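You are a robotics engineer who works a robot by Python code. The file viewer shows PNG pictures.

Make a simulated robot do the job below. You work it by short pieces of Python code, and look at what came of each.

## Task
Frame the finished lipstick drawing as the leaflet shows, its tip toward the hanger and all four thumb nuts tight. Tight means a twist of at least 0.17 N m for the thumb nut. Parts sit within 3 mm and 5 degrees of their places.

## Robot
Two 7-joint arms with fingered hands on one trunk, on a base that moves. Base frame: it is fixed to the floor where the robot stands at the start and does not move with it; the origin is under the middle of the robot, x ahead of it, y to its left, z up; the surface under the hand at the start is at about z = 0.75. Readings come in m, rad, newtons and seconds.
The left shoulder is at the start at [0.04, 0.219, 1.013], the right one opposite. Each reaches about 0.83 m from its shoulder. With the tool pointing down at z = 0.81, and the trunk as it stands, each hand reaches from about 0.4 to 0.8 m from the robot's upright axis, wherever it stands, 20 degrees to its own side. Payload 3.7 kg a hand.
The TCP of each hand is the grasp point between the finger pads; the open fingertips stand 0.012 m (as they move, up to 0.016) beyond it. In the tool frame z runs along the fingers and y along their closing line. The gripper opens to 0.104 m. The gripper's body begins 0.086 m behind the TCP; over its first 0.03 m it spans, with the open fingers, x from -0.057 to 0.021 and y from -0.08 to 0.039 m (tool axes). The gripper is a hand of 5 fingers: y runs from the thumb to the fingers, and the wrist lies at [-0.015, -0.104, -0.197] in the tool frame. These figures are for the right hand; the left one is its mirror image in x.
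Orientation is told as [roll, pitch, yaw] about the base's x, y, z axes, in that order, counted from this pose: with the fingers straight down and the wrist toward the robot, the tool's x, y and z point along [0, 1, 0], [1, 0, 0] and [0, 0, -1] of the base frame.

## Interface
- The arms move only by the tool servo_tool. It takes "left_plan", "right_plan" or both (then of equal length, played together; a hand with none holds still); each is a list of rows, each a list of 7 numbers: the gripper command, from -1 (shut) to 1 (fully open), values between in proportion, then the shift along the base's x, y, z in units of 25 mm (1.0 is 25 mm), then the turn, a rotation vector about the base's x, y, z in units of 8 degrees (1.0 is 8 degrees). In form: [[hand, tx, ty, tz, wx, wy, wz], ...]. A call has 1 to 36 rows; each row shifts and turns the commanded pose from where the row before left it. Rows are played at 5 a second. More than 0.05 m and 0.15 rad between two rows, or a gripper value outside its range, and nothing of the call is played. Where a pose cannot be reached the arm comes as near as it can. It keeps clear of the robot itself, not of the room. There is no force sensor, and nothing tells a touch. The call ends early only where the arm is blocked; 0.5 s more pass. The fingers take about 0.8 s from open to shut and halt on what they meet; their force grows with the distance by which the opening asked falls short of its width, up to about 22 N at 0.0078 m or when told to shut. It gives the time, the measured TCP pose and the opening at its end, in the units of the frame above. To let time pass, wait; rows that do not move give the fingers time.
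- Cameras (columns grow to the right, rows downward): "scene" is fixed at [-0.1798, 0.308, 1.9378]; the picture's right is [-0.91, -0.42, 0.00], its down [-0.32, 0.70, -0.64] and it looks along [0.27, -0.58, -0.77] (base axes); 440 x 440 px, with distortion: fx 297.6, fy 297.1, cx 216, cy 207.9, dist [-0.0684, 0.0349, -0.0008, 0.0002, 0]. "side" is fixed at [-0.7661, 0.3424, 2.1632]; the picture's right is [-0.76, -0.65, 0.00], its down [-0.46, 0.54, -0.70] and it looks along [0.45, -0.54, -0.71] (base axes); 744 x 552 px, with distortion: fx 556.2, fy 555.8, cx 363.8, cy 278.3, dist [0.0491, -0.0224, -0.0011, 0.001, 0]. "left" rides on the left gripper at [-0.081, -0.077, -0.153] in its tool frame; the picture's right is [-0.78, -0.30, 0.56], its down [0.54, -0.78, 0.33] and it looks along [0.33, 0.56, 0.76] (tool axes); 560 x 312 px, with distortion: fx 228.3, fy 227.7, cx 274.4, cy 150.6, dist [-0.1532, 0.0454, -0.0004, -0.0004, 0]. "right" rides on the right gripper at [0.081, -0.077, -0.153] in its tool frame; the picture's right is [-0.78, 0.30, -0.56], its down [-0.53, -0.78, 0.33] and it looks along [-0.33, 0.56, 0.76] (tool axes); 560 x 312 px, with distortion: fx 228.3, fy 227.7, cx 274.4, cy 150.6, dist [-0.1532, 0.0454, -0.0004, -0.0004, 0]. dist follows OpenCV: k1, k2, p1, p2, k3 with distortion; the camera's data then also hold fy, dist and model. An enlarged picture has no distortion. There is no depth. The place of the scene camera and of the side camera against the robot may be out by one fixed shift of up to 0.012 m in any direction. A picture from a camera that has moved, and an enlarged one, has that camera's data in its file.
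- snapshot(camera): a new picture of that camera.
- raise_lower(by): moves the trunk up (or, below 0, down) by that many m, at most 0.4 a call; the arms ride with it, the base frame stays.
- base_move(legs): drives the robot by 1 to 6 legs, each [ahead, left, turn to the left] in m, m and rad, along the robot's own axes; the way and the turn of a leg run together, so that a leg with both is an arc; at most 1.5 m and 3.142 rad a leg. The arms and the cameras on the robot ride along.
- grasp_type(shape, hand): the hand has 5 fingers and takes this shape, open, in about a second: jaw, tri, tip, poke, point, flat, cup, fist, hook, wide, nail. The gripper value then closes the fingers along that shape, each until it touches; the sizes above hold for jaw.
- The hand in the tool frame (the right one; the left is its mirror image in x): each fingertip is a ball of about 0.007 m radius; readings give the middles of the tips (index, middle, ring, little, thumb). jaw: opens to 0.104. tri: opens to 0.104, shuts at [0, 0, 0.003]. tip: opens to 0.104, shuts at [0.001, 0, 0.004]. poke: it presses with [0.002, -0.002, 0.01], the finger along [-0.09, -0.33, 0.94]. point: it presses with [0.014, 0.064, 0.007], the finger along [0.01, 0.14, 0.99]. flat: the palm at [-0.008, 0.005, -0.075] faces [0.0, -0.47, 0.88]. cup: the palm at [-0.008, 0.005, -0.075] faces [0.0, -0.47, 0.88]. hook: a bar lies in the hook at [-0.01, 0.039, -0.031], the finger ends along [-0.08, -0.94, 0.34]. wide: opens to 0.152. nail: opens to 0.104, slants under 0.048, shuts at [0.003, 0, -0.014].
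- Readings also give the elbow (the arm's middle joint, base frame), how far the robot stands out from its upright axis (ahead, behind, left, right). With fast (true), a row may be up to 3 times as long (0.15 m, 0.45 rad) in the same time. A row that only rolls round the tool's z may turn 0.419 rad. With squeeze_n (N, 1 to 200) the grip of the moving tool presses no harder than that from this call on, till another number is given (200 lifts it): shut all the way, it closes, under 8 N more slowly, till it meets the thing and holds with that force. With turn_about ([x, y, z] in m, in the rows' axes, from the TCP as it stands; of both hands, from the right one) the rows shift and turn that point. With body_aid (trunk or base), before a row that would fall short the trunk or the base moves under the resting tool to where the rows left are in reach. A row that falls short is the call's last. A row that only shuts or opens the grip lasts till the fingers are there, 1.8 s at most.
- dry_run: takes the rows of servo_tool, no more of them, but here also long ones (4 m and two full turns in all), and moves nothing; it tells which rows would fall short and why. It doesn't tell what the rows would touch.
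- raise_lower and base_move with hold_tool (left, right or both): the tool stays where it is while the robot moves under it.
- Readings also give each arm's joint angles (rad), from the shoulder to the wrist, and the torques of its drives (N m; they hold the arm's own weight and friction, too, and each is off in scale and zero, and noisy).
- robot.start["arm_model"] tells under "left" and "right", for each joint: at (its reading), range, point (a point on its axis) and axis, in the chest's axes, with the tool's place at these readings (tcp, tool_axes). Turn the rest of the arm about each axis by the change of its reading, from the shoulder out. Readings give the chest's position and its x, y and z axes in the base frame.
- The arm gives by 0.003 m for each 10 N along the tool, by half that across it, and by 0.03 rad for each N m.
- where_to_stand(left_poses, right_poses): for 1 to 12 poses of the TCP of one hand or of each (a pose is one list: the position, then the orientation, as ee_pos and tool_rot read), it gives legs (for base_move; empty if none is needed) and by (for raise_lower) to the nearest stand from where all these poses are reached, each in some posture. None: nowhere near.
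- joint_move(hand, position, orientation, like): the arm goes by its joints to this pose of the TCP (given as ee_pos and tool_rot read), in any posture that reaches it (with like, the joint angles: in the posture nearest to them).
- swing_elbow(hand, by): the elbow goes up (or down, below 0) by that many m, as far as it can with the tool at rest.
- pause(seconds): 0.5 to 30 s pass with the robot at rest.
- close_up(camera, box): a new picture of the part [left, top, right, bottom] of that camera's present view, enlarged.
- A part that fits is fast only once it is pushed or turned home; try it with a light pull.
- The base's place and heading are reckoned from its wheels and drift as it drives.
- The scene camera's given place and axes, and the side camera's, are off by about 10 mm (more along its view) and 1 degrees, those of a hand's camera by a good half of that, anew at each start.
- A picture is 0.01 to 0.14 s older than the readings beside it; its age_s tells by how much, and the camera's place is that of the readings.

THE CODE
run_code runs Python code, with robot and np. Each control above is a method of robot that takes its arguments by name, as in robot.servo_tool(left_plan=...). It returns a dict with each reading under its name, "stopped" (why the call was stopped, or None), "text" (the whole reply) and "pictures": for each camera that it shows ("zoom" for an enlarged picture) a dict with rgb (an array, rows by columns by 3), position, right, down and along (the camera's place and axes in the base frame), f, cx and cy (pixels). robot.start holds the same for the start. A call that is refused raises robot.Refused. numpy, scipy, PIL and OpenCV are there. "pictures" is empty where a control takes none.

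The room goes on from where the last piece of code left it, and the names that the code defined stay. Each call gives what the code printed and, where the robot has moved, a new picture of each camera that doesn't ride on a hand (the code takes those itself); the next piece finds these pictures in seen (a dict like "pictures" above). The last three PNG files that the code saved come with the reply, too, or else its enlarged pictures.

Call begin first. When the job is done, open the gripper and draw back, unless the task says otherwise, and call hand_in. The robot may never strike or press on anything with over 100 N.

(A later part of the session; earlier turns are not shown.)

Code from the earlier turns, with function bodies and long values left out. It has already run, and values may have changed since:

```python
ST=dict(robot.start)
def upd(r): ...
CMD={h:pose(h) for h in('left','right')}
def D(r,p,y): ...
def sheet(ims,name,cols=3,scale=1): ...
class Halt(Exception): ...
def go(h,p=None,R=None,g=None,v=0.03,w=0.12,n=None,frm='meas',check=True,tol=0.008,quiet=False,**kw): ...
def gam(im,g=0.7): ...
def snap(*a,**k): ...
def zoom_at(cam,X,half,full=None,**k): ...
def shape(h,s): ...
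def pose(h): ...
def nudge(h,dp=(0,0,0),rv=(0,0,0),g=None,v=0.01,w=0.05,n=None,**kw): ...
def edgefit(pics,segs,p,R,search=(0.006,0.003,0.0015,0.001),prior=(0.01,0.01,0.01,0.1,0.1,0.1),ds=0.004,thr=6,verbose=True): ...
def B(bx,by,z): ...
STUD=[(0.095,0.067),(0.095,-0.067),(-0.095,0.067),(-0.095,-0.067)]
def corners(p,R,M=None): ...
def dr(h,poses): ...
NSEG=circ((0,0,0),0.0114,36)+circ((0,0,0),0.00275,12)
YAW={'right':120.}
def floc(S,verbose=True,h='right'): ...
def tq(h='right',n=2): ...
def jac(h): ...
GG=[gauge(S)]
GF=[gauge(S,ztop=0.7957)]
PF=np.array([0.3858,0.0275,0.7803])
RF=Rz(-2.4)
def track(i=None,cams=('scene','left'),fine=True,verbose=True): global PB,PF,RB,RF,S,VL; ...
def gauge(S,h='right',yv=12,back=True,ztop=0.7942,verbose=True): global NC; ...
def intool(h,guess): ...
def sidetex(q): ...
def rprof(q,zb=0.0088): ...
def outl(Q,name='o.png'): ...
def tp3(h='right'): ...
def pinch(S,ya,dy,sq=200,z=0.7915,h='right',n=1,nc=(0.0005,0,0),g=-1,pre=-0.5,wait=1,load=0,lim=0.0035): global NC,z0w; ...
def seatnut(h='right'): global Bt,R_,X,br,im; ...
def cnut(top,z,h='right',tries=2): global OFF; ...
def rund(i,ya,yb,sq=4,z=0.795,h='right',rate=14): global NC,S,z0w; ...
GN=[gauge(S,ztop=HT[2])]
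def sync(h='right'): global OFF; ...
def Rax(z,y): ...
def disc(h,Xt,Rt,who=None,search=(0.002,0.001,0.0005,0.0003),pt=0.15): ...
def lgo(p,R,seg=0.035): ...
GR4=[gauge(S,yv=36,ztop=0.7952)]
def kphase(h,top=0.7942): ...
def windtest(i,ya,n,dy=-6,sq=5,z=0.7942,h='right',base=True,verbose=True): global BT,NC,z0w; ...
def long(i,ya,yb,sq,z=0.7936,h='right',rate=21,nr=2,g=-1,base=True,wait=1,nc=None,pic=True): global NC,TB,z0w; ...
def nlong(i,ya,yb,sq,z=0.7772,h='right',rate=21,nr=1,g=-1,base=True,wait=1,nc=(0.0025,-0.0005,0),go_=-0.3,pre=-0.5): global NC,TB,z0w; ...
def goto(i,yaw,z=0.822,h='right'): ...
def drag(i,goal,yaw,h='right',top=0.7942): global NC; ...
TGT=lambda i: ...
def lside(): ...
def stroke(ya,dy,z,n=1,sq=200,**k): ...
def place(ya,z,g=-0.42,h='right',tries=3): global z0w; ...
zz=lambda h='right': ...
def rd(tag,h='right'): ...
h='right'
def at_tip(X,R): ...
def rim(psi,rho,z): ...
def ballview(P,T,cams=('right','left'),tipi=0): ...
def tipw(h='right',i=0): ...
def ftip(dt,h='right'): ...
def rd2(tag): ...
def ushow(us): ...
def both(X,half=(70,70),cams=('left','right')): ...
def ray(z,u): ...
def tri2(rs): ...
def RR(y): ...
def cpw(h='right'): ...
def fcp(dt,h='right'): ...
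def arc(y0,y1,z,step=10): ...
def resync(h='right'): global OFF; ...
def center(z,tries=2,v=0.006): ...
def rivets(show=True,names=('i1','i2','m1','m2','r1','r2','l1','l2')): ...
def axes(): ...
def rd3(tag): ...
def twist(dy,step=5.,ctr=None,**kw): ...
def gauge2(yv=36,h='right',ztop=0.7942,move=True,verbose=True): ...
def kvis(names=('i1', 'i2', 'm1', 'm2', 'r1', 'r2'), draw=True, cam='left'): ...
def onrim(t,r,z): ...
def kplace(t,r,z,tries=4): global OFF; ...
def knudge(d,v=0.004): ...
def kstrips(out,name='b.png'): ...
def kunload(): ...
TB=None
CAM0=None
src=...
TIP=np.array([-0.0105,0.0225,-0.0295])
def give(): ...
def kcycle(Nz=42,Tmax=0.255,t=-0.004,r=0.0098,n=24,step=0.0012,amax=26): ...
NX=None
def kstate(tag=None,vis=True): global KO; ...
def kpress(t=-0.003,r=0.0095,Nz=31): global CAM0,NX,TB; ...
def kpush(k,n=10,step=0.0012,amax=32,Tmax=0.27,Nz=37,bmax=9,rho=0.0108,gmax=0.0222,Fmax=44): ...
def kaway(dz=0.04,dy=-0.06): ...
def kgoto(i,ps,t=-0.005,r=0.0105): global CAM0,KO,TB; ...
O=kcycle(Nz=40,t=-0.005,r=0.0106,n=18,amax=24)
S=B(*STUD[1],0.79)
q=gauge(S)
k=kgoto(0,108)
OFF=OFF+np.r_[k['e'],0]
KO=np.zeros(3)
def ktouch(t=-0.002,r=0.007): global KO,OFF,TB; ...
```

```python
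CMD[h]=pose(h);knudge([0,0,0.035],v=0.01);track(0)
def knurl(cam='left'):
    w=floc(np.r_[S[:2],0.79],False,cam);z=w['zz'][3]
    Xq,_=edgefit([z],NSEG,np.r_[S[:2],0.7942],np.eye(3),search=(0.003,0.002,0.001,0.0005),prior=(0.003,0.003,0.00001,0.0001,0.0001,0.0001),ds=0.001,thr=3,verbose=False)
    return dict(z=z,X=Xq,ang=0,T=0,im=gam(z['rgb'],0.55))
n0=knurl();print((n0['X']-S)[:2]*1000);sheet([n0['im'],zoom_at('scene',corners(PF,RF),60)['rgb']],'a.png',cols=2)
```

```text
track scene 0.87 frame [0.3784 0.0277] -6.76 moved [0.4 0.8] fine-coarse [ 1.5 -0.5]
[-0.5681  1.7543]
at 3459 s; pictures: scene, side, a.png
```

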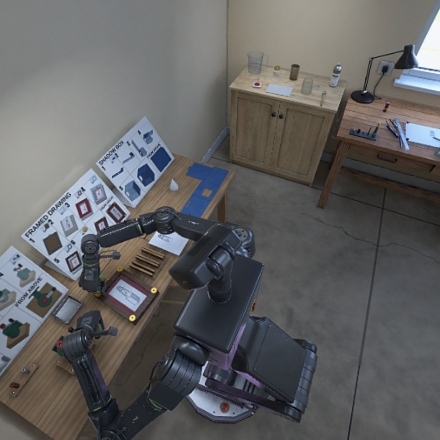

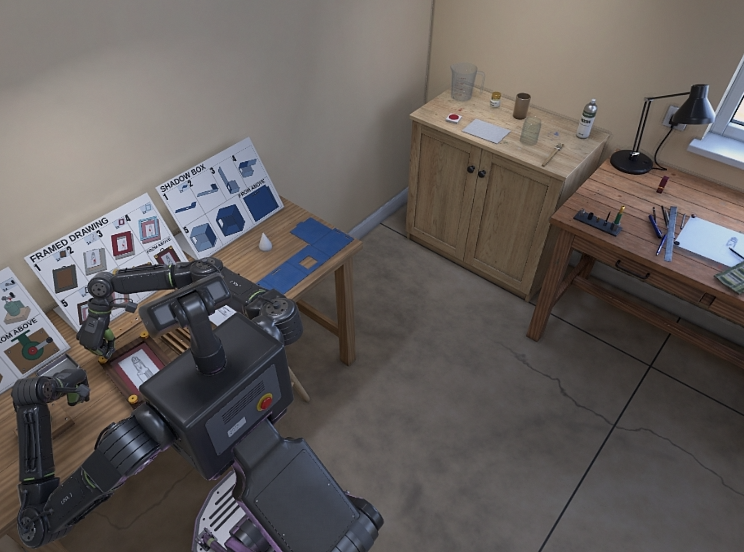

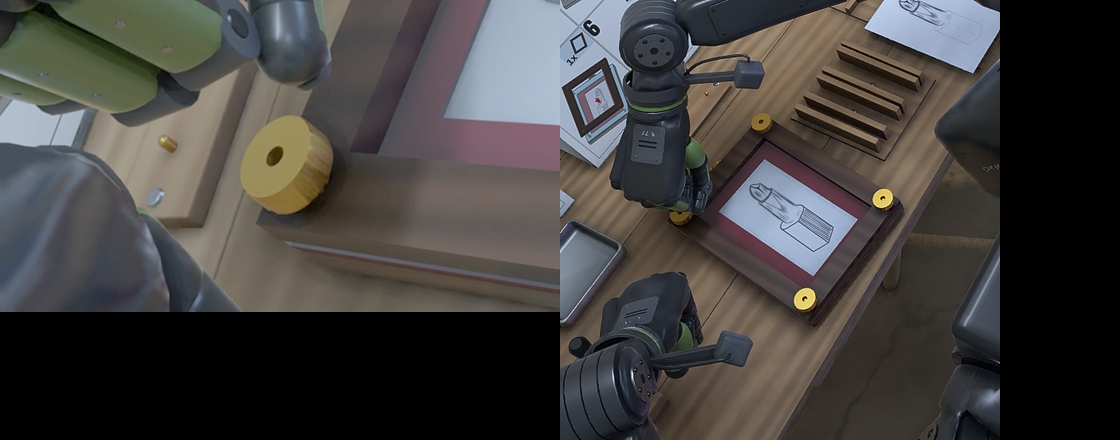

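```python
TIP1=TIP.copy();TIP=np.array([-0.020,0.018,-0.0325]);RO,PI=16,-6;psi=100;S[:2]=n0['X'][:2]
def hover(ps,z=0.045):
    YAW[h]=ps;go(h,onrim(0,0,z)-OFF-KO-RR(ps)@TIP,RR(ps),frm='cmd',v=0.02,w=0.1,quiet=True)
def ppress(Nz=33,gmax=0.019):
    global TB,CAM0,NX
    TB=None;CAM0=None;go(h,onrim(0,0,0.0135)-OFF-KO-CMD[h][1]@TIP,CMD[h][1],frm='cmd',v=0.01,quiet=True)
    k=kplace(0,0,0.0125);CAM0=k['cam'];NX=k['X'].copy()
    if not k['good'] or np.linalg.norm((NX-S)[:2])>0.004: raise Halt('no good view %s %s'%(k['es'],NX-S))
    nudge(h,(0,0,-0.001),v=0.004,quiet=True);TB=tq(h,3);k=kstate('free')
    for i in range(16):
        F=k['F'];lat=-np.r_[np.clip(F[:2]*0.0002,-0.001,0.001),0]*(F[2]<-4)
        knudge(lat+[0,0,-0.003 if F[2]>-Nz+5 else -0.0015]);k=kstate()
        if k['F'][2]<-Nz or k['K'][2]<0.004 or give()>gmax: break
    return kstate('down g%.0f'%(give()*1000))
def ptwist(dy,step=3.5):
    c=cpw()-OFF;twist(dy,step=step,ctr=np.r_[(np.r_[S[:2],0]-OFF-KO)[:2],0]);return kstate('tw g%.0f'%(give()*1000))
KW=14;hover(psi);N=[knurl()];k=ppress();ims=[k['im']]
try:
    if np.linalg.norm(k['K'][:2])<0.0025:
        k=ptwist(-7);k=ptwist(-7);ims.append(k['im'])
finally: kunload()
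knudge([0,0,0.02],v=0.01);hover(psi);N.append(knurl());track(0);S[:2]=N[-1]['X'][:2]
kstrips([n0]+N);sheet(ims+[n['im'] for n in N],'a.png',cols=2)
```

```text
free    cmd t -3.5 r -2.2 z 11.4 | k t -0.3 r -0.4 z10.9 v a-142 | Ft   0.0 Fr  -0.1 Fz   0.0 | T -0.000 | view [ 0. -0.]
down g19 cmd t -6.0 r  0.9 z-11.1 | k t -1.5 r -1.1 z 7.6 v a-126 | Ft   1.7 Fr  -0.4 Fz -33.9 | T -0.002 | view [2.4 0.3]
tw g19  cmd t -5.8 r  0.8 z-11.1 | k t -2.4 r -0.1 z 7.9 v a -92 | Ft   3.2 Fr  -1.7 Fz -31.6 | T -0.004 | view [2. 1.]
tw g19  cmd t -5.5 r  0.7 z-11.1 | k t -3.0 r -1.3 z 8.3 - a-113 | Ft   4.6 Fr  -1.8 Fz -29.3 | T -0.011 | view [2.  1.4]
  track scene 0.87 frame [0.3778 0.0278] -6.71 moved [-0.5  0.1] fine-coarse [ 1. -0.]
at 3476 s; pictures: scene, side, b.png, a.png
```

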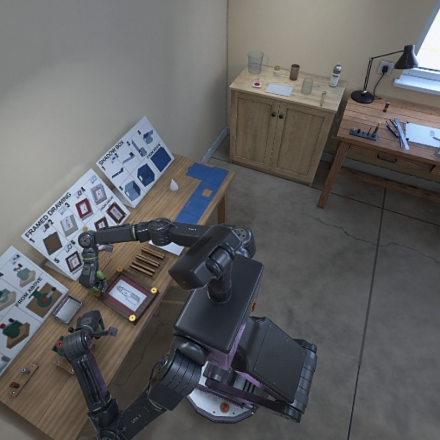

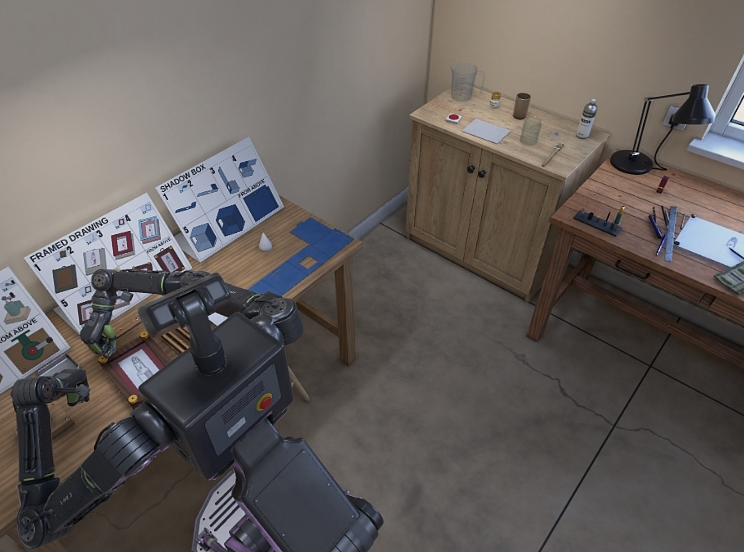

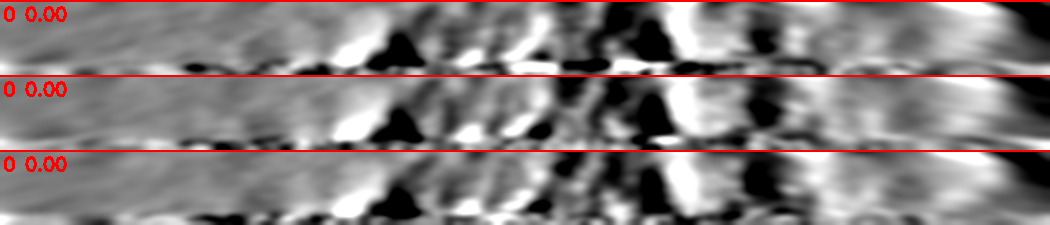

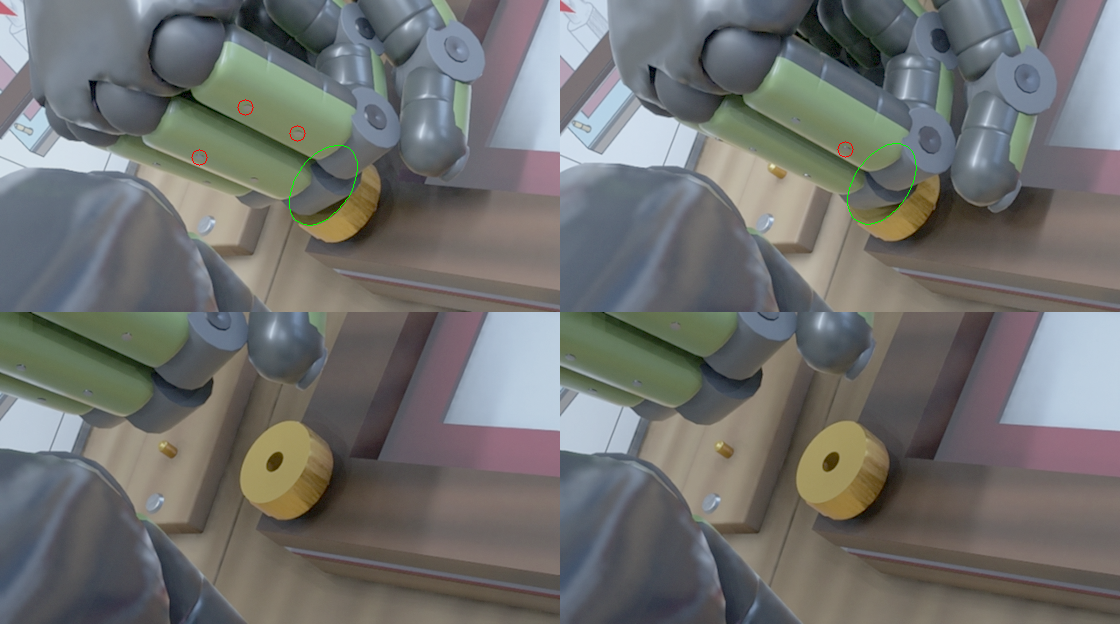

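```python
TIP=TIP1.copy();RO,PI=-2,8
src2=src.replace("sub.max()<0.025","sub.max()<0.016").replace("p,R=pose(h);rgb","p,R=pose(h);p=p+[0,0,DZ];rgb");DZ=0.;exec(src2)
def kstate(tag=None,vis=True):
    global KO,DZ
    et,er=axes();dt=np.array(ST[h+'_joint torques'])-TB if TB is not None else np.zeros(7);F=fcp(dt);Kr=cpw()-np.r_[S[:2],0.7942]
    DZ=(0.0073-Kr[2]) if (F[2]<-8 and ZFIX) else 0.;k=kvis();good=k['e'] is not None and len(k['es'])>=2
    if good:
        o=np.r_[k['e']-(k['X']-S)[:2],0]
        if TB is not None and (np.linalg.norm((k['X']-NX)[:2])>0.0009 or np.linalg.norm(o-KO)>0.003): good=False
    if good: KO=o
    elif TB is not None: k['X']=NX
    X=Kr+KO;c=CMD[h][0]+OFF+CMD[h][1]@TIP-np.r_[S[:2],0.7942];Xc=X*min(1,0.0114/max(np.linalg.norm(X[:2]),1e-6));Tq=Xc[1]*F[0]-Xc[0]*F[1];b=(CAM0-k['cam'])*1000 if CAM0 is not None else np.zeros(3)
    k.update(F=F,K=X,T=Tq,b=b,t=X@et,r=X@er,ang=np.degrees(np.arctan2(X@et,X@er)),good=good,dt=dt,J=jac(h),R=pose(h)[1])
    if tag: print('%-7s cmd t%5.1f r%5.1f z%5.1f | k t%5.1f r%5.1f z%4.1f %s a%4.0f | Ft %5.1f Fr %5.1f Fz %5.1f | T %.3f | view %s'%(tag,c@et*1e3,c@er*1e3,c[2]*1e3,X@et*1e3,X@er*1e3,X[2]*1e3,'v' if good else '-',k['ang'],F@et,F@er,F[2],Tq,b[:2].round(1)))
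    return k
def kpush(k,n=10,step=0.0012,amax=32,Tmax=0.27,Nz=37,bmax=9,rho=0.011,gmax=0.0215,Fmax=43,nsat=5):
    out=[];b0=k['b'].copy();sat=0
    for i in range(n):
        K=k['K'];rad=np.r_[K[:2],0]/np.linalg.norm(K[:2]);tan=np.array([rad[1],-rad[0],0]);F=k['F'];Nt=np.clip((F@tan)/0.42+10,24,min(Nz,np.sqrt(max(Fmax**2-F[:2]@F[:2],1))))
        d=tan*step-rad*np.clip((F@rad)*0.00025+0.3*(np.linalg.norm(K[:2])-rho),-0.001,0.001)+[0,0,np.clip((-F[2]-Nt)*0.0003,-0.002,0.0015)]
        e=CMD[h][0]+d-pose(h)[0]
        if np.linalg.norm(e)>gmax: d[2]+=-np.sqrt(max(gmax**2-e[:2]@e[:2],0))-e[2]
        knudge(d);k=kstate('p%d g%.0f'%(i,give()*1000));out.append(k);sat+=np.linalg.norm(k['F'][:2])>0.49*-k['F'][2]
        if sat>=nsat or k['ang']>amax or k['T']>Tmax or np.linalg.norm(k['K'][:2])>0.0132 or k['K'][2]<0.004 or np.linalg.norm((k['b']-b0)[:2])>bmax: break
    return k,out
KN=('i1','i2','m1','m2','r1','r2');KW=13;ZFIX=False;KO=np.zeros(3)
knudge([0,0,0.015],v=0.01);k=kgoto(1,122);sheet([k['im']],'a.png',cols=1,scale=2)
```

```text
track scene 0.87 frame [0.378  0.0278] -6.69 moved [ 0.1 -0. ] fine-coarse [ 1.3 -0.2]
hover   cmd t -5.0 r 10.5 z 15.0 | k t -3.9 r 10.2 z13.9 v a -21 | Ft   0.0 Fr   0.0 Fz   0.0 | T 0.000 | view [0. 0.]
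[[-0.5, 1.9], [-0.6, 2.3], [-0.5, 2.2], [-0.8, 2.4], [-0.7, 2.7]] [0.1 2. ]
at 3479 s; pictures: scene, side, a.png
```

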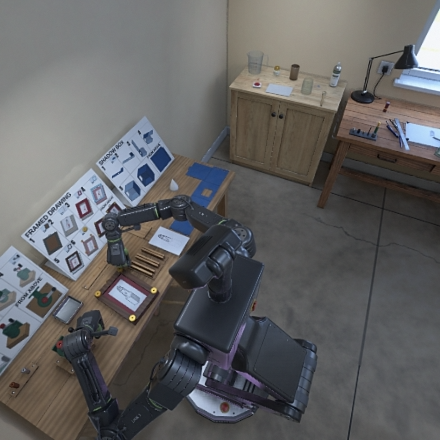

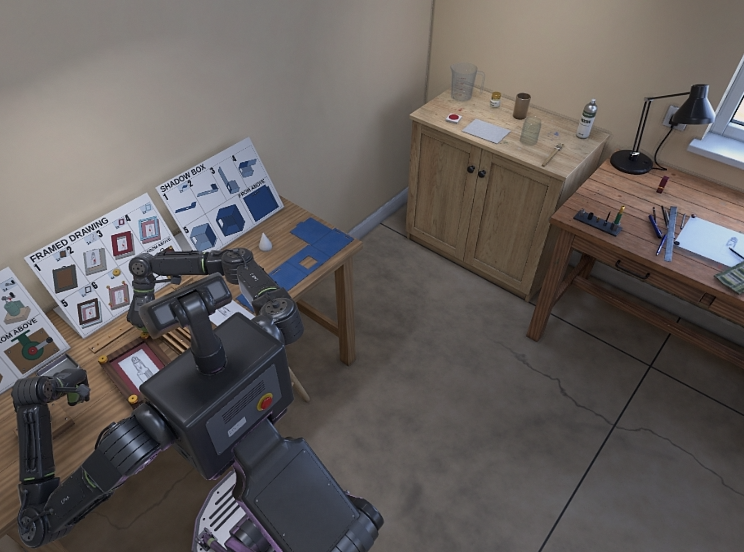

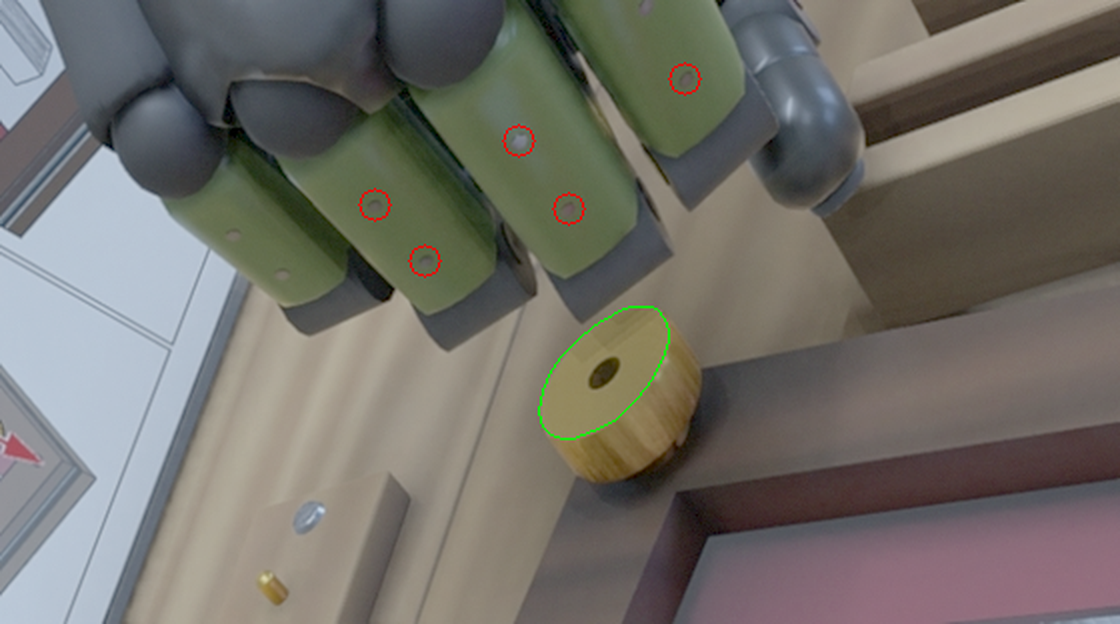

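```python
S[:2]=k['X'][:2];OFF=OFF+np.r_[k['e'],0];KO=np.zeros(3);ZFIX=True
O=kcycle(Nz=39,t=-0.005,r=0.0104,n=22,amax=24);O_FR=O;kstrips(O[1:]);sheet([O[0]['im'],O[1]['im'],O[-2]['im'],O[-1]['im']],'a.png',cols=2)
def resid(ks):
    a=[];b=[]
    for k in ks:
        J=k['J'];r=k['R']@TIP;Jp=J[:3]+np.cross(J[3:].T,r).T;a.append(k['dt']);b.append(Jp.T@k['F'])
    print('meas',np.mean(a,0).round(2));print('pred',np.mean(b,0).round(2))
resid(O[-6:-1])
```

```text
free    cmd t -6.8 r 10.4 z 11.1 | k t -3.5 r 10.0 z12.5 v a -19 | Ft  -0.1 Fr   0.1 Fz   0.0 | T -0.001 | view [ 0. -0.]
down    cmd t -6.6 r 11.5 z -3.9 | k t -4.1 r 10.5 z 8.4 v a -21 | Ft   2.0 Fr  -0.5 Fz -20.6 | T 0.018 | view [ 1.4 -0. ]
p0 g13  cmd t -5.6 r 12.1 z -5.0 | k t -4.4 r 10.2 z 8.4 v a -23 | Ft   2.8 Fr  -0.0 Fz -21.7 | T 0.029 | view [ 1.2 -0. ]
p1 g14  cmd t -4.6 r 12.8 z -5.7 | k t -4.6 r 10.3 z 8.4 v a -24 | Ft   4.5 Fr   2.2 Fz -21.0 | T 0.056 | view [0.9 0. ]
p2 g14  cmd t -3.5 r 13.2 z -6.6 | k t -4.2 r 10.3 z 8.4 v a -22 | Ft   6.6 Fr   1.7 Fz -22.5 | T 0.076 | view [0.7 0.1]
p3 g16  cmd t -2.4 r 13.8 z -7.7 | k t -4.6 r 10.4 z 8.4 v a -24 | Ft   8.3 Fr   0.9 Fz -25.3 | T 0.090 | view [0.7 0.5]
p4 g17  cmd t -1.5 r 14.8 z -8.8 | k t -4.0 r 10.4 z 8.3 v a -21 | Ft  10.8 Fr   4.6 Fz -26.4 | T 0.131 | view [0.7 0.7]
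p5 g19  cmd t -0.4 r 15.1 z-10.8 | k t -3.3 r 10.6 z 8.3 v a -18 | Ft  11.8 Fr   4.6 Fz -29.6 | T 0.140 | view [0.6 0.6]
p6 g21  cmd t  0.9 r 15.2 z-12.8 | k t -3.1 r 10.3 z 8.4 v a -17 | Ft  14.8 Fr   3.8 Fz -33.3 | T 0.165 | view [0.8 1.3]
p7 g21  cmd t  1.9 r 15.8 z-13.0 | k t -3.5 r 10.9 z 8.4 v a -18 | Ft  16.2 Fr   4.1 Fz -33.7 | T 0.191 | view [0.8 1.5]
p8 g22  cmd t  3.0 r 16.2 z-12.6 | k t -3.5 r 10.7 z 8.6 v a -18 | Ft  18.2 Fr   5.4 Fz -33.8 | T 0.214 | view [0.6 1.4]
p9 g20  cmd t  4.2 r 16.7 z-11.8 | k t -1.1 r  9.9 z 8.3 - a  -6 | Ft  18.6 Fr   5.8 Fz -33.9 | T 0.190 | view [0.3 1.6]
p10 g22 cmd t  5.4 r 16.2 z-12.6 | k t -0.8 r  9.8 z 8.4 - a  -5 | Ft  20.1 Fr   4.1 Fz -34.7 | T 0.200 | view [0.3 1.7]
p11 g21 cmd t  6.6 r 16.0 z-12.1 | k t -2.2 r 12.3 z 8.1 v a -10 | Ft  20.3 Fr   1.8 Fz -33.2 | T 0.232 | view [0.4 2.1]
off     cmd t -1.0 r 13.5 z 14.1 | k t  0.6 r 13.1 z14.7 v a   2 | Ft  -0.1 Fr   0.0 Fz  -0.2 | T -0.001 | view [-0.1 -0.2]
meas [-22.32  -7.18 -10.41   3.42  -0.23  -1.22  -0.01]
pred [-19.91  -8.05 -11.19   3.78  -0.24  -1.22  -0.01]
at 3494 s; pictures: scene, side, b.png, a.png
```

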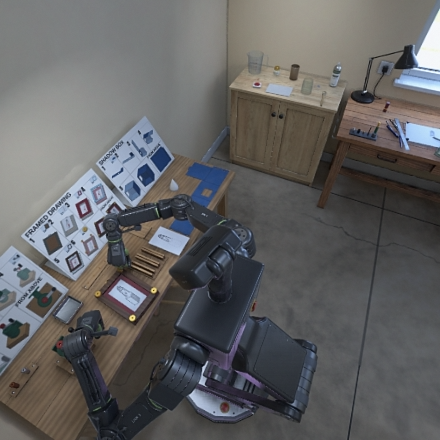

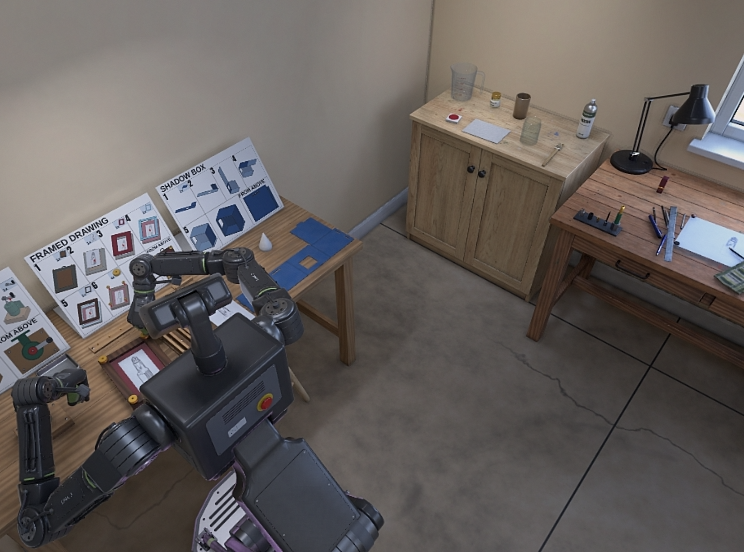

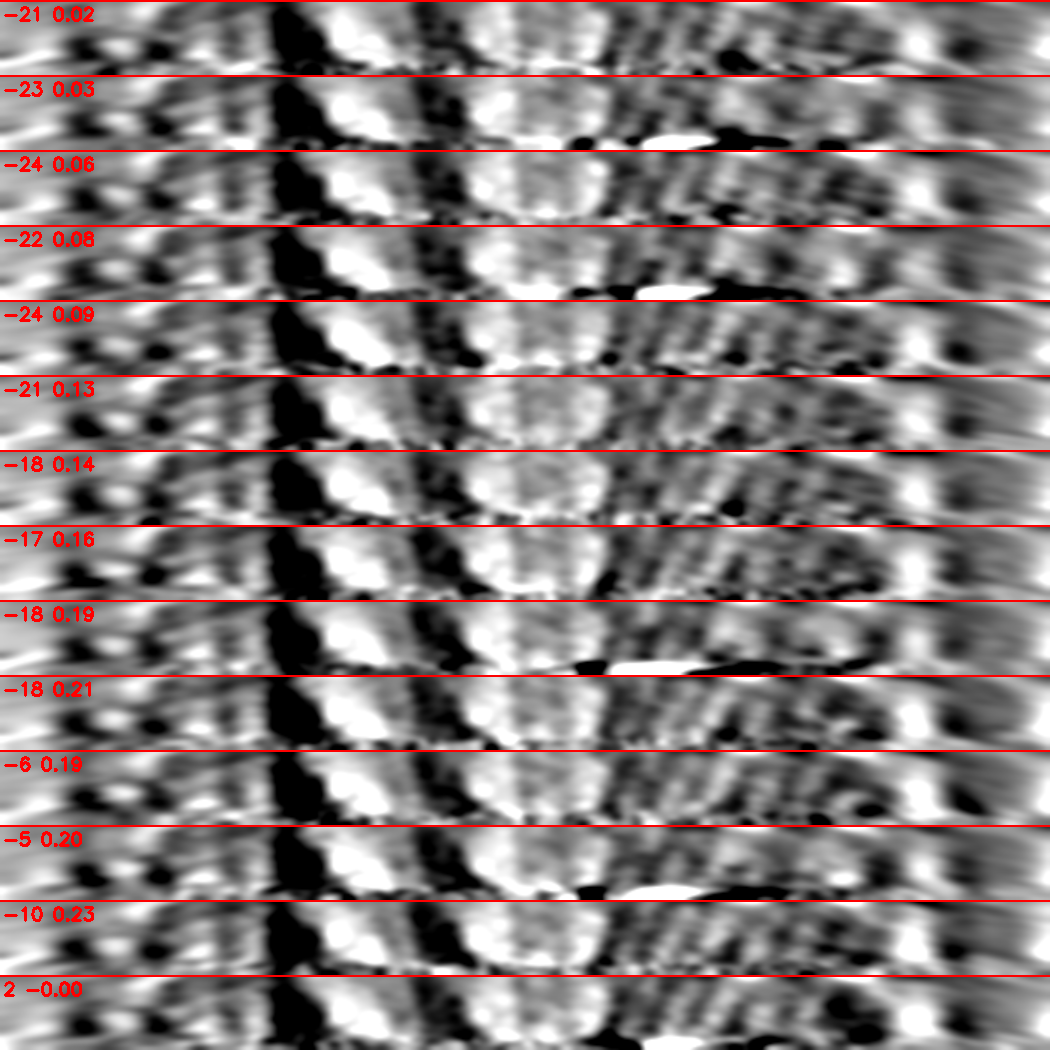

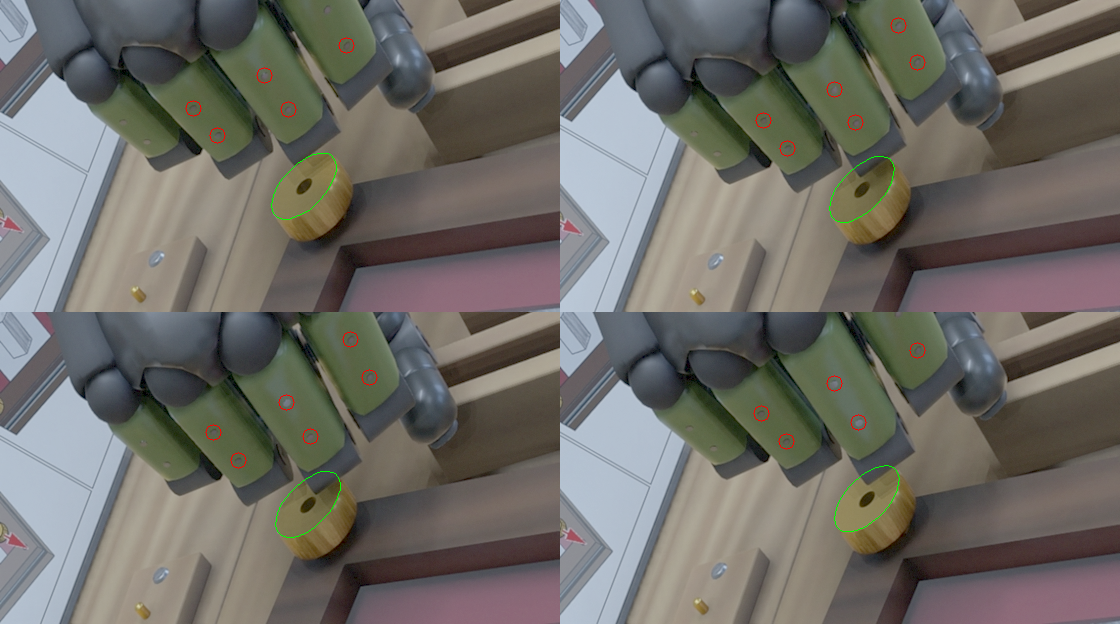

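```python
knudge([0,0,0.035],v=0.015);track(2);lgo([0.355,0.19,0.82],D(0,0,-50))
TIP=np.array([-0.020,0.0195,-0.0327]);RO,PI=18,-2;psi=125;KN=('m1','m2','r1','r2');KO=np.zeros(3);OFF=np.array([-0.001,0.001,0.001]);ZFIX=False;KW=16
go(h,np.r_[S[0]+0.03,0.03,0.85]-OFF-RR(psi)@TIP,RR(psi),frm='cmd',v=0.03,w=0.1,quiet=True);YAW[h]=psi
dr(h,[(np.r_[S[:2],0.84]-OFF-RR(psi)@TIP,RR(psi))]+arc(psi,psi-0.1,0.785)+arc(psi,70,0.785))
hover(psi);n0=knurl();S[:2]=n0['X'][:2];hover(psi,0.015);TB=None;CAM0=None;k=kstate('hover');print((k['es']*1000).round(1).tolist())
sheet([n0['im'],k['im']],'a.png',cols=2)
```

```text
track scene 0.87 frame [0.3776 0.0281] -6.73 moved [-0.3  0.3] fine-coarse [ 1.2 -0.3]
left at [0.3545 0.1898 0.8201] elbow [0.0977, 0.4207, 0.8573] [0.627, 0.393, 0.498, 0.399]
10 every row is in reach
right fingertips at the last pose, as now bent (base frame): [[0.269, 0.085, 0.816], [0.281, 0.079, 0.811], [0.296, 0.07, 0.81], [0.308, 0.065, 0.811], [0.254, 0.116, 0.785]]
hover   cmd t -0.0 r  0.0 z 15.0 | k t  0.5 r  0.2 z14.4 v a  65 | Ft   0.0 Fr   0.0 Fz   0.0 | T 0.000 | view [0. 0.]
[[0.9, 0.0], [1.1, 0.3], [1.0, 0.0], [0.9, 0.3]]
at 3500 s; pictures: scene, side, a.png
```

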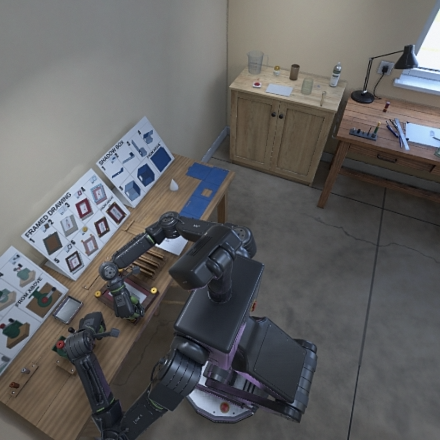

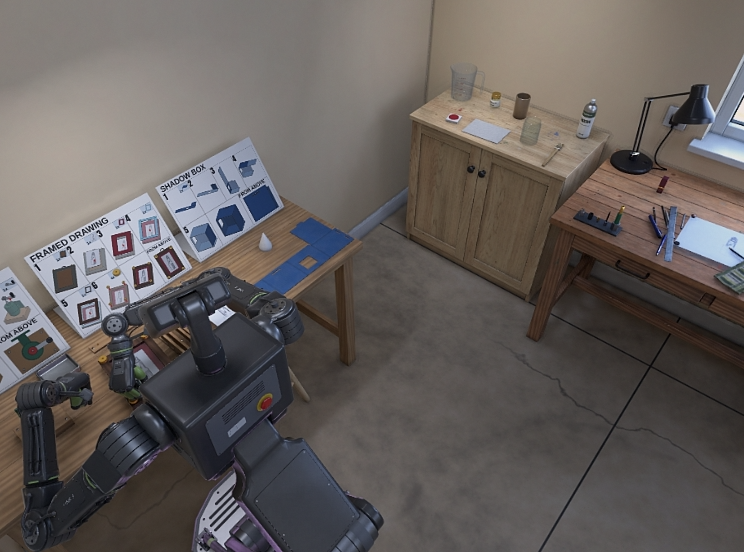

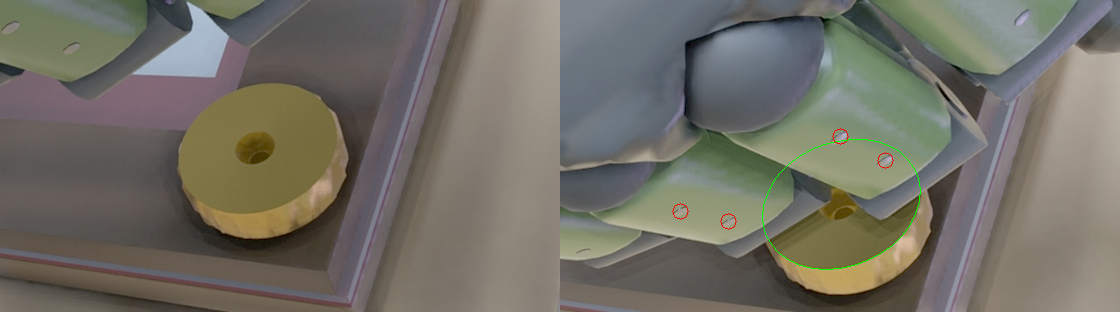

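```python
OFF=OFF+np.r_[k['e'],0];KO=np.zeros(3);KW=13
def pbase(y0,n,dy=-5):
    hover(y0+4,0.016);twist(-4,step=2);Ts=[tq(h,1)]
    for i in range(n): twist(dy,step=2.5);Ts.append(tq(h,1))
    hover(y0+4,0.016);twist(-4,step=2);return np.array(Ts)
def pcycle(y0,n,Nz=39,dy=-5,Ts=None):
    global TB
    if Ts is None: Ts=pbase(y0,n,dy)
    else: hover(y0+4,0.016);twist(-4,step=2)
    out=[]
    try:
        k=ppress(Nz=Nz-1.5,gmax=0.0225);out=[k]
        if np.linalg.norm(k['K'][:2])>0.003: raise Halt('off centre')
        for i in range(n):
            TB=Ts[i+1];k=ptwist(dy,step=2.5);out.append(k);F=k['F']
            if np.linalg.norm(k['K'][:2])>0.004 or np.linalg.norm(F[:2])>14 or k['K'][2]<0.005: break
            Nt=min(Nz,np.sqrt(42.5**2-F[:2]@F[:2]));dz=np.clip((-F[2]-Nt)*0.0003,-0.001,0.0015)
            if abs(dz)>0.0005 and (dz>0 or give()<0.023): knudge([0,0,dz])
    finally: kunload()
    return out,Ts
O,Ts=pcycle(125,7);knudge([0,0,0.015],v=0.01);hover(125);n1=knurl();track(2);S[:2]=n1['X'][:2]
kstrips([n0]+O+[n1]);sheet([O[0]['im'],O[len(O)//2]['im'],O[-1]['im'],n1['im']],'a.png',cols=2)
```

```text
Traceback (most recent call last):
  File "code364", line 21, in <module>
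    O,Ts=pcycle(125,7);knudge([0,0,0.015],v=0.01);hover(125);n1=knurl();track(2);S[:2]=n1['X'][:2]
         ~~~~~~^^^^^^^
  File "code364", line 12, in pcycle
    k=ppress(Nz=Nz-1.5,gmax=0.0225);out=[k]
  File "code360", line 8, in ppress
    if not k['good'] or np.linalg.norm((NX-S)[:2])>0.004: raise Halt('no good view %s %s'%(k['es'],NX-S))
                                                          ^^^^^^^^^^^^^^^^^^^^^^^^^^^^^^^^^^^^^^^^^^^^^^^
Halt: no good view [[-0.0016  0.0003]] [-0.0002  0.0002  0.0042]
at 3516 s; pictures: scene, side, 13349_zoom.png, 13350_zoom.png, 13351_zoom.png
```

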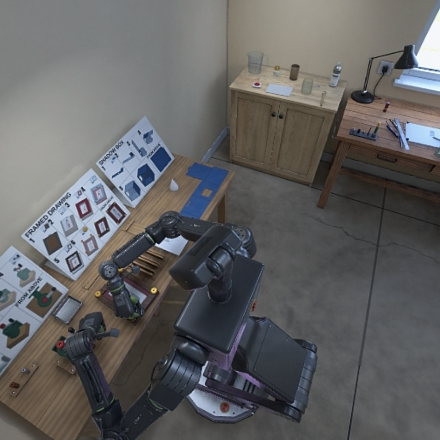

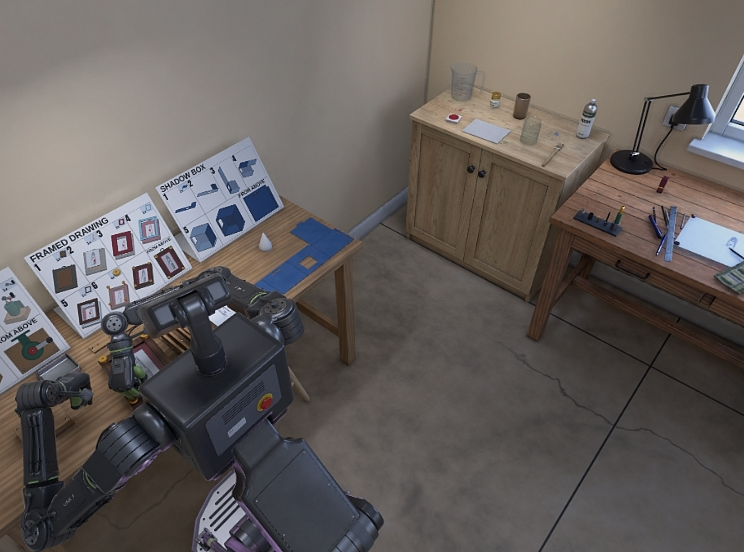

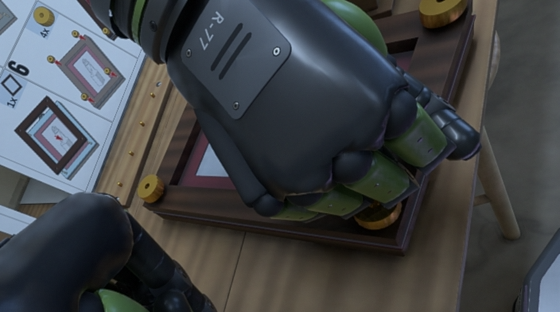

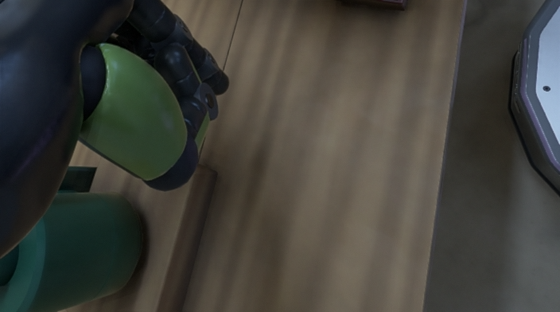

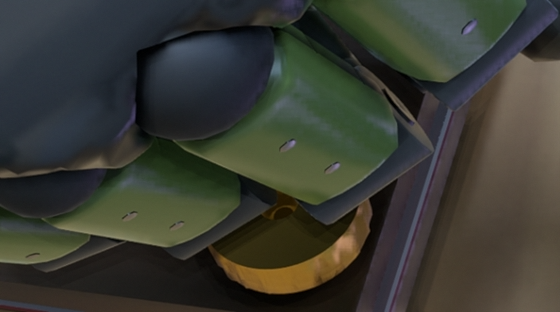

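```python
src3=src2.replace("yy,xx=np.mgrid[-12:13,-12:13];rr=np.hypot(xx,yy);ringm=((rr>7.5)&(rr<11)).astype(np.uint8)","s_=z['f']/np.linalg.norm(np.array(z['position'])-np.r_[S[:2],0.82])/1000;yy,xx=np.mgrid[-20:21,-20:21];rr=np.hypot(xx,yy);ringm=((rr>1.55*s_)&(rr<2.05*s_)).astype(np.uint8)")
assert src3!=src2;exec(src3);KW=16;KO=np.zeros(3)
hover(125,0.015);TB=None;k=kstate('hover');print((k['es']*1000).round(1).tolist())
Ts=pbase(125,7)
O,Ts=pcycle(125,7,Ts=Ts);knudge([0,0,0.015],v=0.01);hover(125);n1=knurl();track(2);S[:2]=n1['X'][:2]
kstrips([n0]+O+[n1]);sheet([O[0]['im'],O[len(O)//2]['im'],O[-1]['im'],n1['im']],'a.png',cols=2)
```

```text
hover   cmd t -0.0 r  0.0 z 15.0 | k t -0.2 r  1.3 z14.2 v a  -7 | Ft   0.0 Fr   0.0 Fz   0.0 | T 0.000 | view [-0.1 -0.1]
[[-1.4, -1.3], [-1.4, -1.0], [-1.3, -1.3], [-1.3, -1.1]]
free    cmd t  0.6 r -0.5 z 11.7 | k t  0.2 r  0.1 z11.6 v a  66 | Ft  -0.3 Fr   0.1 Fz   0.4 | T -0.000 | view [0. 0.]
down g22 cmd t -2.0 r  2.5 z-15.3 | k t  0.1 r -0.2 z 7.4 v a 146 | Ft   1.4 Fr   0.5 Fz -38.3 | T -0.000 | view [1.6 0.6]
tw g22  cmd t -1.9 r  2.5 z-15.3 | k t  0.0 r -0.1 z 7.1 v a 170 | Ft   2.5 Fr  -0.0 Fz -38.5 | T -0.000 | view [1.6 1.1]
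tw g22  cmd t -1.7 r  2.6 z-15.3 | k t  0.8 r  0.0 z 7.7 v a  90 | Ft   1.7 Fr   0.7 Fz -37.6 | T -0.001 | view [1.6 0.9]
tw g22  cmd t -1.5 r  2.6 z-15.3 | k t  0.9 r -0.6 z 7.3 - a 127 | Ft   1.7 Fr   0.7 Fz -38.8 | T -0.002 | view [1.9 1.3]
tw g22  cmd t -1.4 r  2.6 z-15.3 | k t  1.9 r  0.7 z 7.5 v a  69 | Ft   1.6 Fr  -1.1 Fz -38.9 | T 0.003 | view [1.9 1. ]
tw g21  cmd t -1.2 r  2.8 z-15.3 | k t  1.5 r  0.3 z 6.3 v a  80 | Ft   1.7 Fr   0.7 Fz -38.0 | T -0.001 | view [1.9 1.1]
tw g23  cmd t -1.1 r  3.0 z-15.3 | k t  2.9 r  0.1 z 8.3 - a  87 | Ft  -5.3 Fr   1.4 Fz -35.3 | T -0.005 | view [ 1.9 -0.4]
tw g23  cmd t -1.0 r  3.2 z-15.3 | k t  5.3 r  0.7 z 7.2 v a  82 | Ft  -7.9 Fr   2.4 Fz -32.9 | T -0.019 | view [ 0.9 -0.3]
Traceback (most recent call last):
  File "code365", line 5, in <module>
    O,Ts=pcycle(125,7,Ts=Ts);knudge([0,0,0.015],v=0.01);hover(125);n1=knurl();track(2);S[:2]=n1['X'][:2]
                                                                              ~~~~~^^^
  File "code272", line 14, in track
    if best[0]<0.4: raise Halt('board lost %s'%(best,))
                    ^^^^^^^^^^^^^^^^^^^^^^^^^^^^^^^^^^^
Halt: board lost (0.27249884605407715, 'scene', np.float64(-7.233484828303407), array([0.3499, 0.032 , 0.7803]))
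at 3551 s; pictures: scene, side, 13505_zoom.png, 13506_zoom.png, 13507_zoom.png
```

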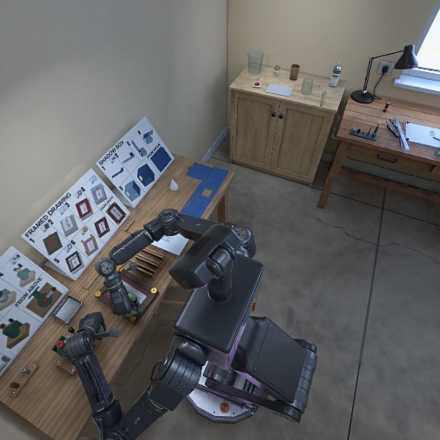

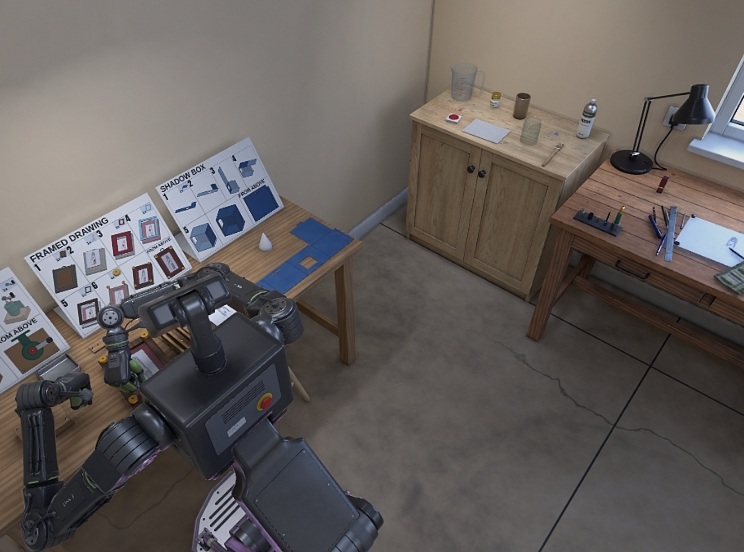

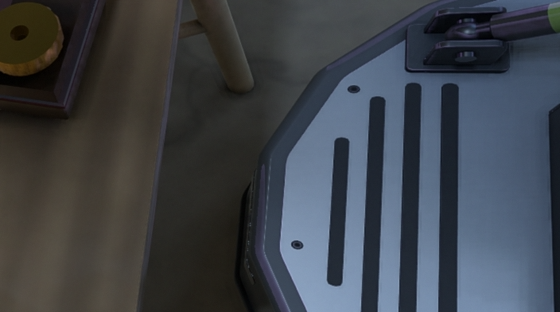

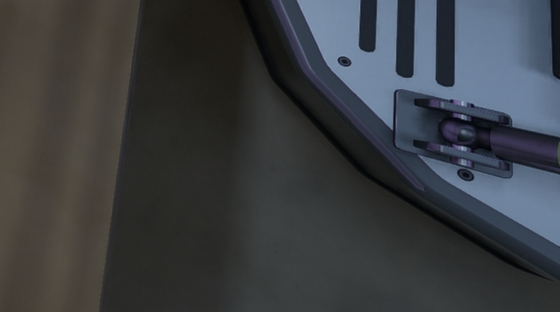

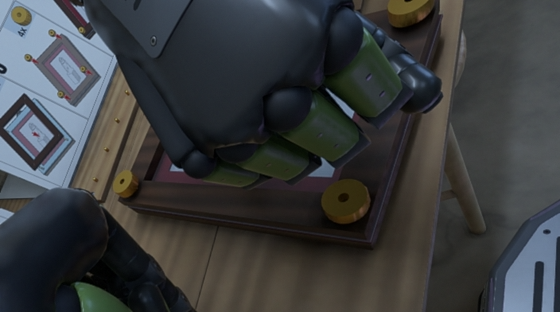

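```python
kstrips([n0]+O+[n1]);sheet([O[0]['im'],O[3]['im'],O[5]['im'],O[-1]['im'],n0['im'],n1['im']],'a.png',cols=2);print((n1['X']-n0['X'])*1000)
```

```text
[ 0.0774 -0.0209 -0.    ]
at 3551 s; pictures: b.png, a.png
```

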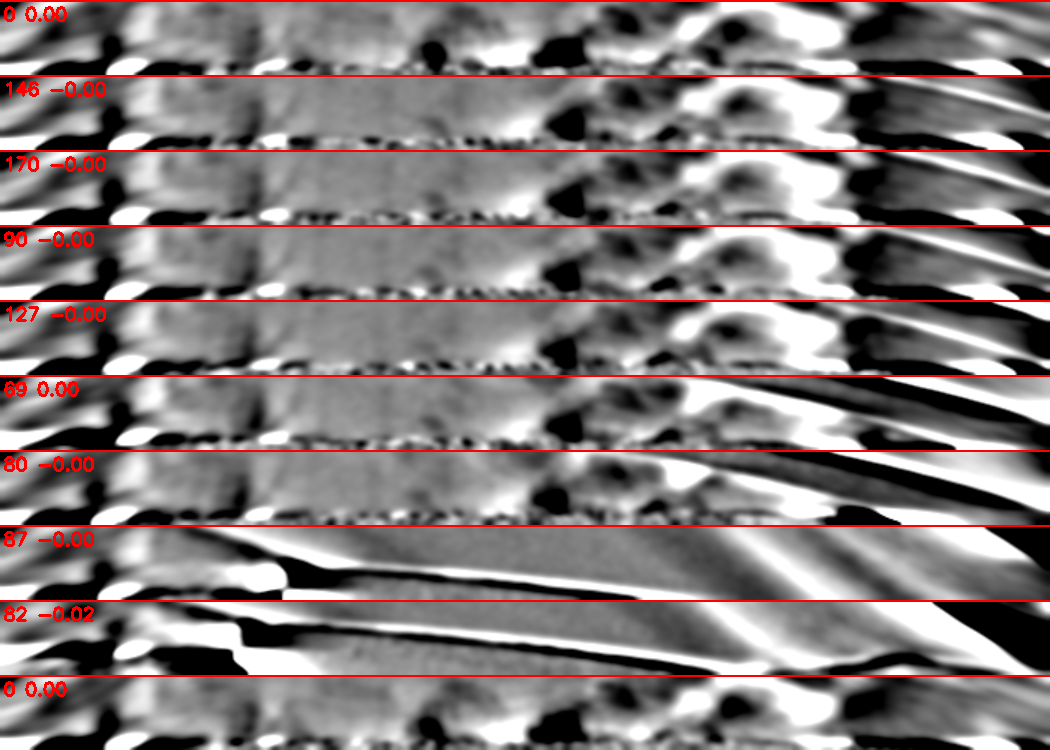

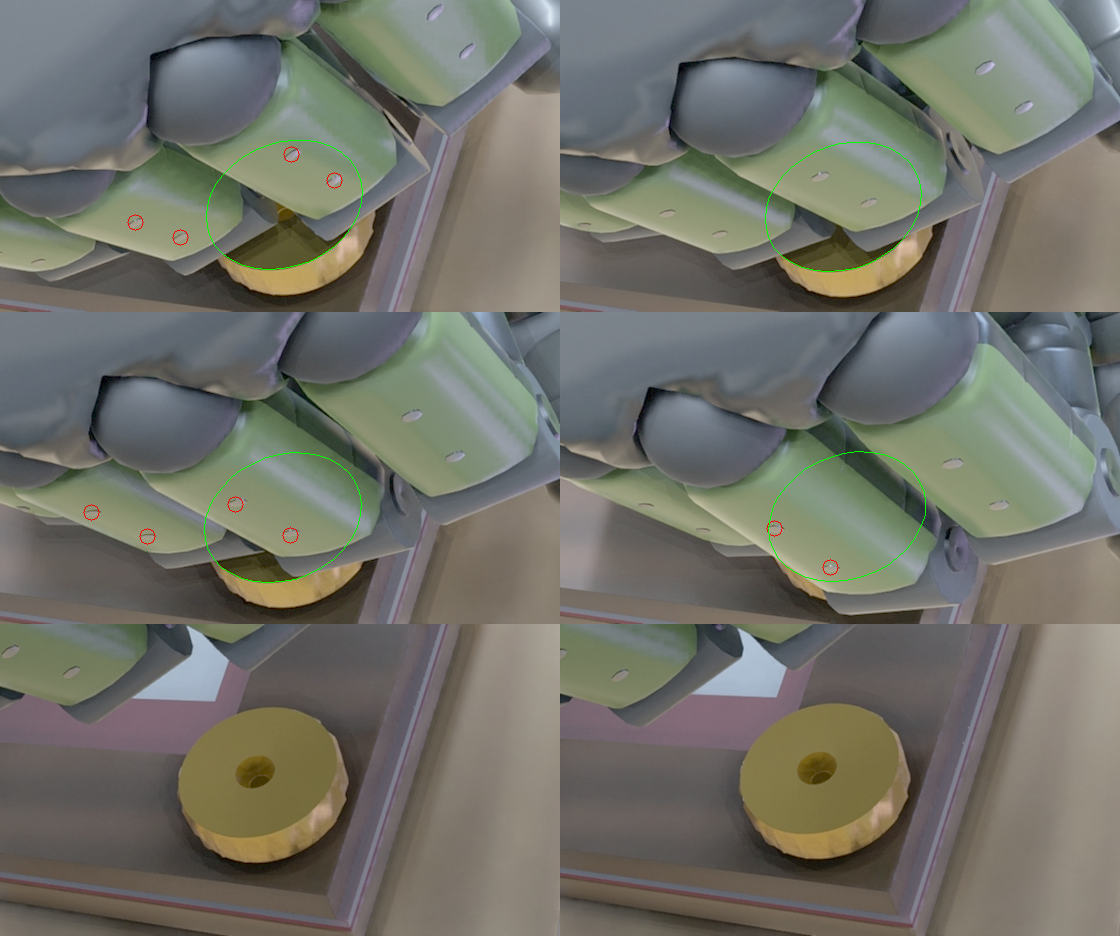

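```python
knudge([0.0,-0.02,0.01],v=0.02);lgo([0.355,0.19,0.84],D(0,0,-50))
S=B(*STUD[0],0.79);psi=108;KN=('i1','i2','m1','m2');KO=np.zeros(3);OFF=np.array([-0.003,0.0005,0.0015])
go(h,np.r_[0.42,0.03,0.85]-OFF-RR(100)@TIP,RR(100),frm='cmd',v=0.03,w=0.1,quiet=True);YAW[h]=100
dr(h,[(np.r_[S[:2],0.84]-OFF-RR(psi+4)@TIP,RR(psi+4))]+arc(psi+4,psi+3.9,0.785)+arc(psi+4,75,0.785))
hover(psi);track(0);n0=knurl();S[:2]=n0['X'][:2];hover(psi,0.015);TB=None;CAM0=None;k=kstate('hover');print((k['es']*1000).round(1).tolist())
sheet([n0['im'],k['im']],'a.png',cols=2)
```

```text
left at [0.3545 0.1916 0.8395] elbow [0.1115, 0.4249, 0.8642] [0.528, 0.394, 0.499, 0.328]
8 right hand would fall short: row 2, 3, 4, 5 (row 2: the arm is stretched; short by 0.015 m and 0.035 rad; another posture of the arm reaches the last pose; with body_aid the robot looks for a place from which the rows are in reach)
right fingertips at the last pose, as now bent (base frame): [[0.463, 0.058, 0.817], [0.475, 0.053, 0.813], [0.49, 0.046, 0.811], [0.503, 0.042, 0.813], [0.444, 0.088, 0.786]]
Traceback (most recent call last):
  File "code367", line 5, in <module>
    hover(psi);track(0);n0=knurl();S[:2]=n0['X'][:2];hover(psi,0.015);TB=None;CAM0=None;k=kstate('hover');print((k['es']*1000).round(1).tolist())
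    ~~~~~^^^^^
  File "code360", line 3, in hover
    YAW[h]=ps;go(h,onrim(0,0,z)-OFF-KO-RR(ps)@TIP,RR(ps),frm='cmd',v=0.02,w=0.1,quiet=True)
              ~~^^^^^^^^^^^^^^^^^^^^^^^^^^^^^^^^^^^^^^^^^^^^^^^^^^^^^^^^^^^^^^^^^^^^^^^^^^^
  File "code17", line 10, in go
    if not d['text'].startswith('every row'): raise Halt(d['text'])
                                              ^^^^^^^^^^^^^^^^^^^^^
Halt: right hand would fall short: row 4 (row 4: the arm is stretched; short by 0.009 m and 0.017 rad; no clear posture reaches the last pose from here; it does with the base 0.1 m ahead and 0.0 to the left; it does with the tool turned by [0.454, -0.244, -0.122] rad about the base axes; with body_aid the robot looks for a place from which the rows are in reach)
right fingertips at the last pose, as now bent (base frame): [[0.477, 0.051, 0.869], [0.49, 0.053, 0.865], [0.507, 0.055, 0.864], [0.519, 0.059, 0.865], [0.445, 0.066, 0.839]]
at 3554 s; pictures: scene, side
```

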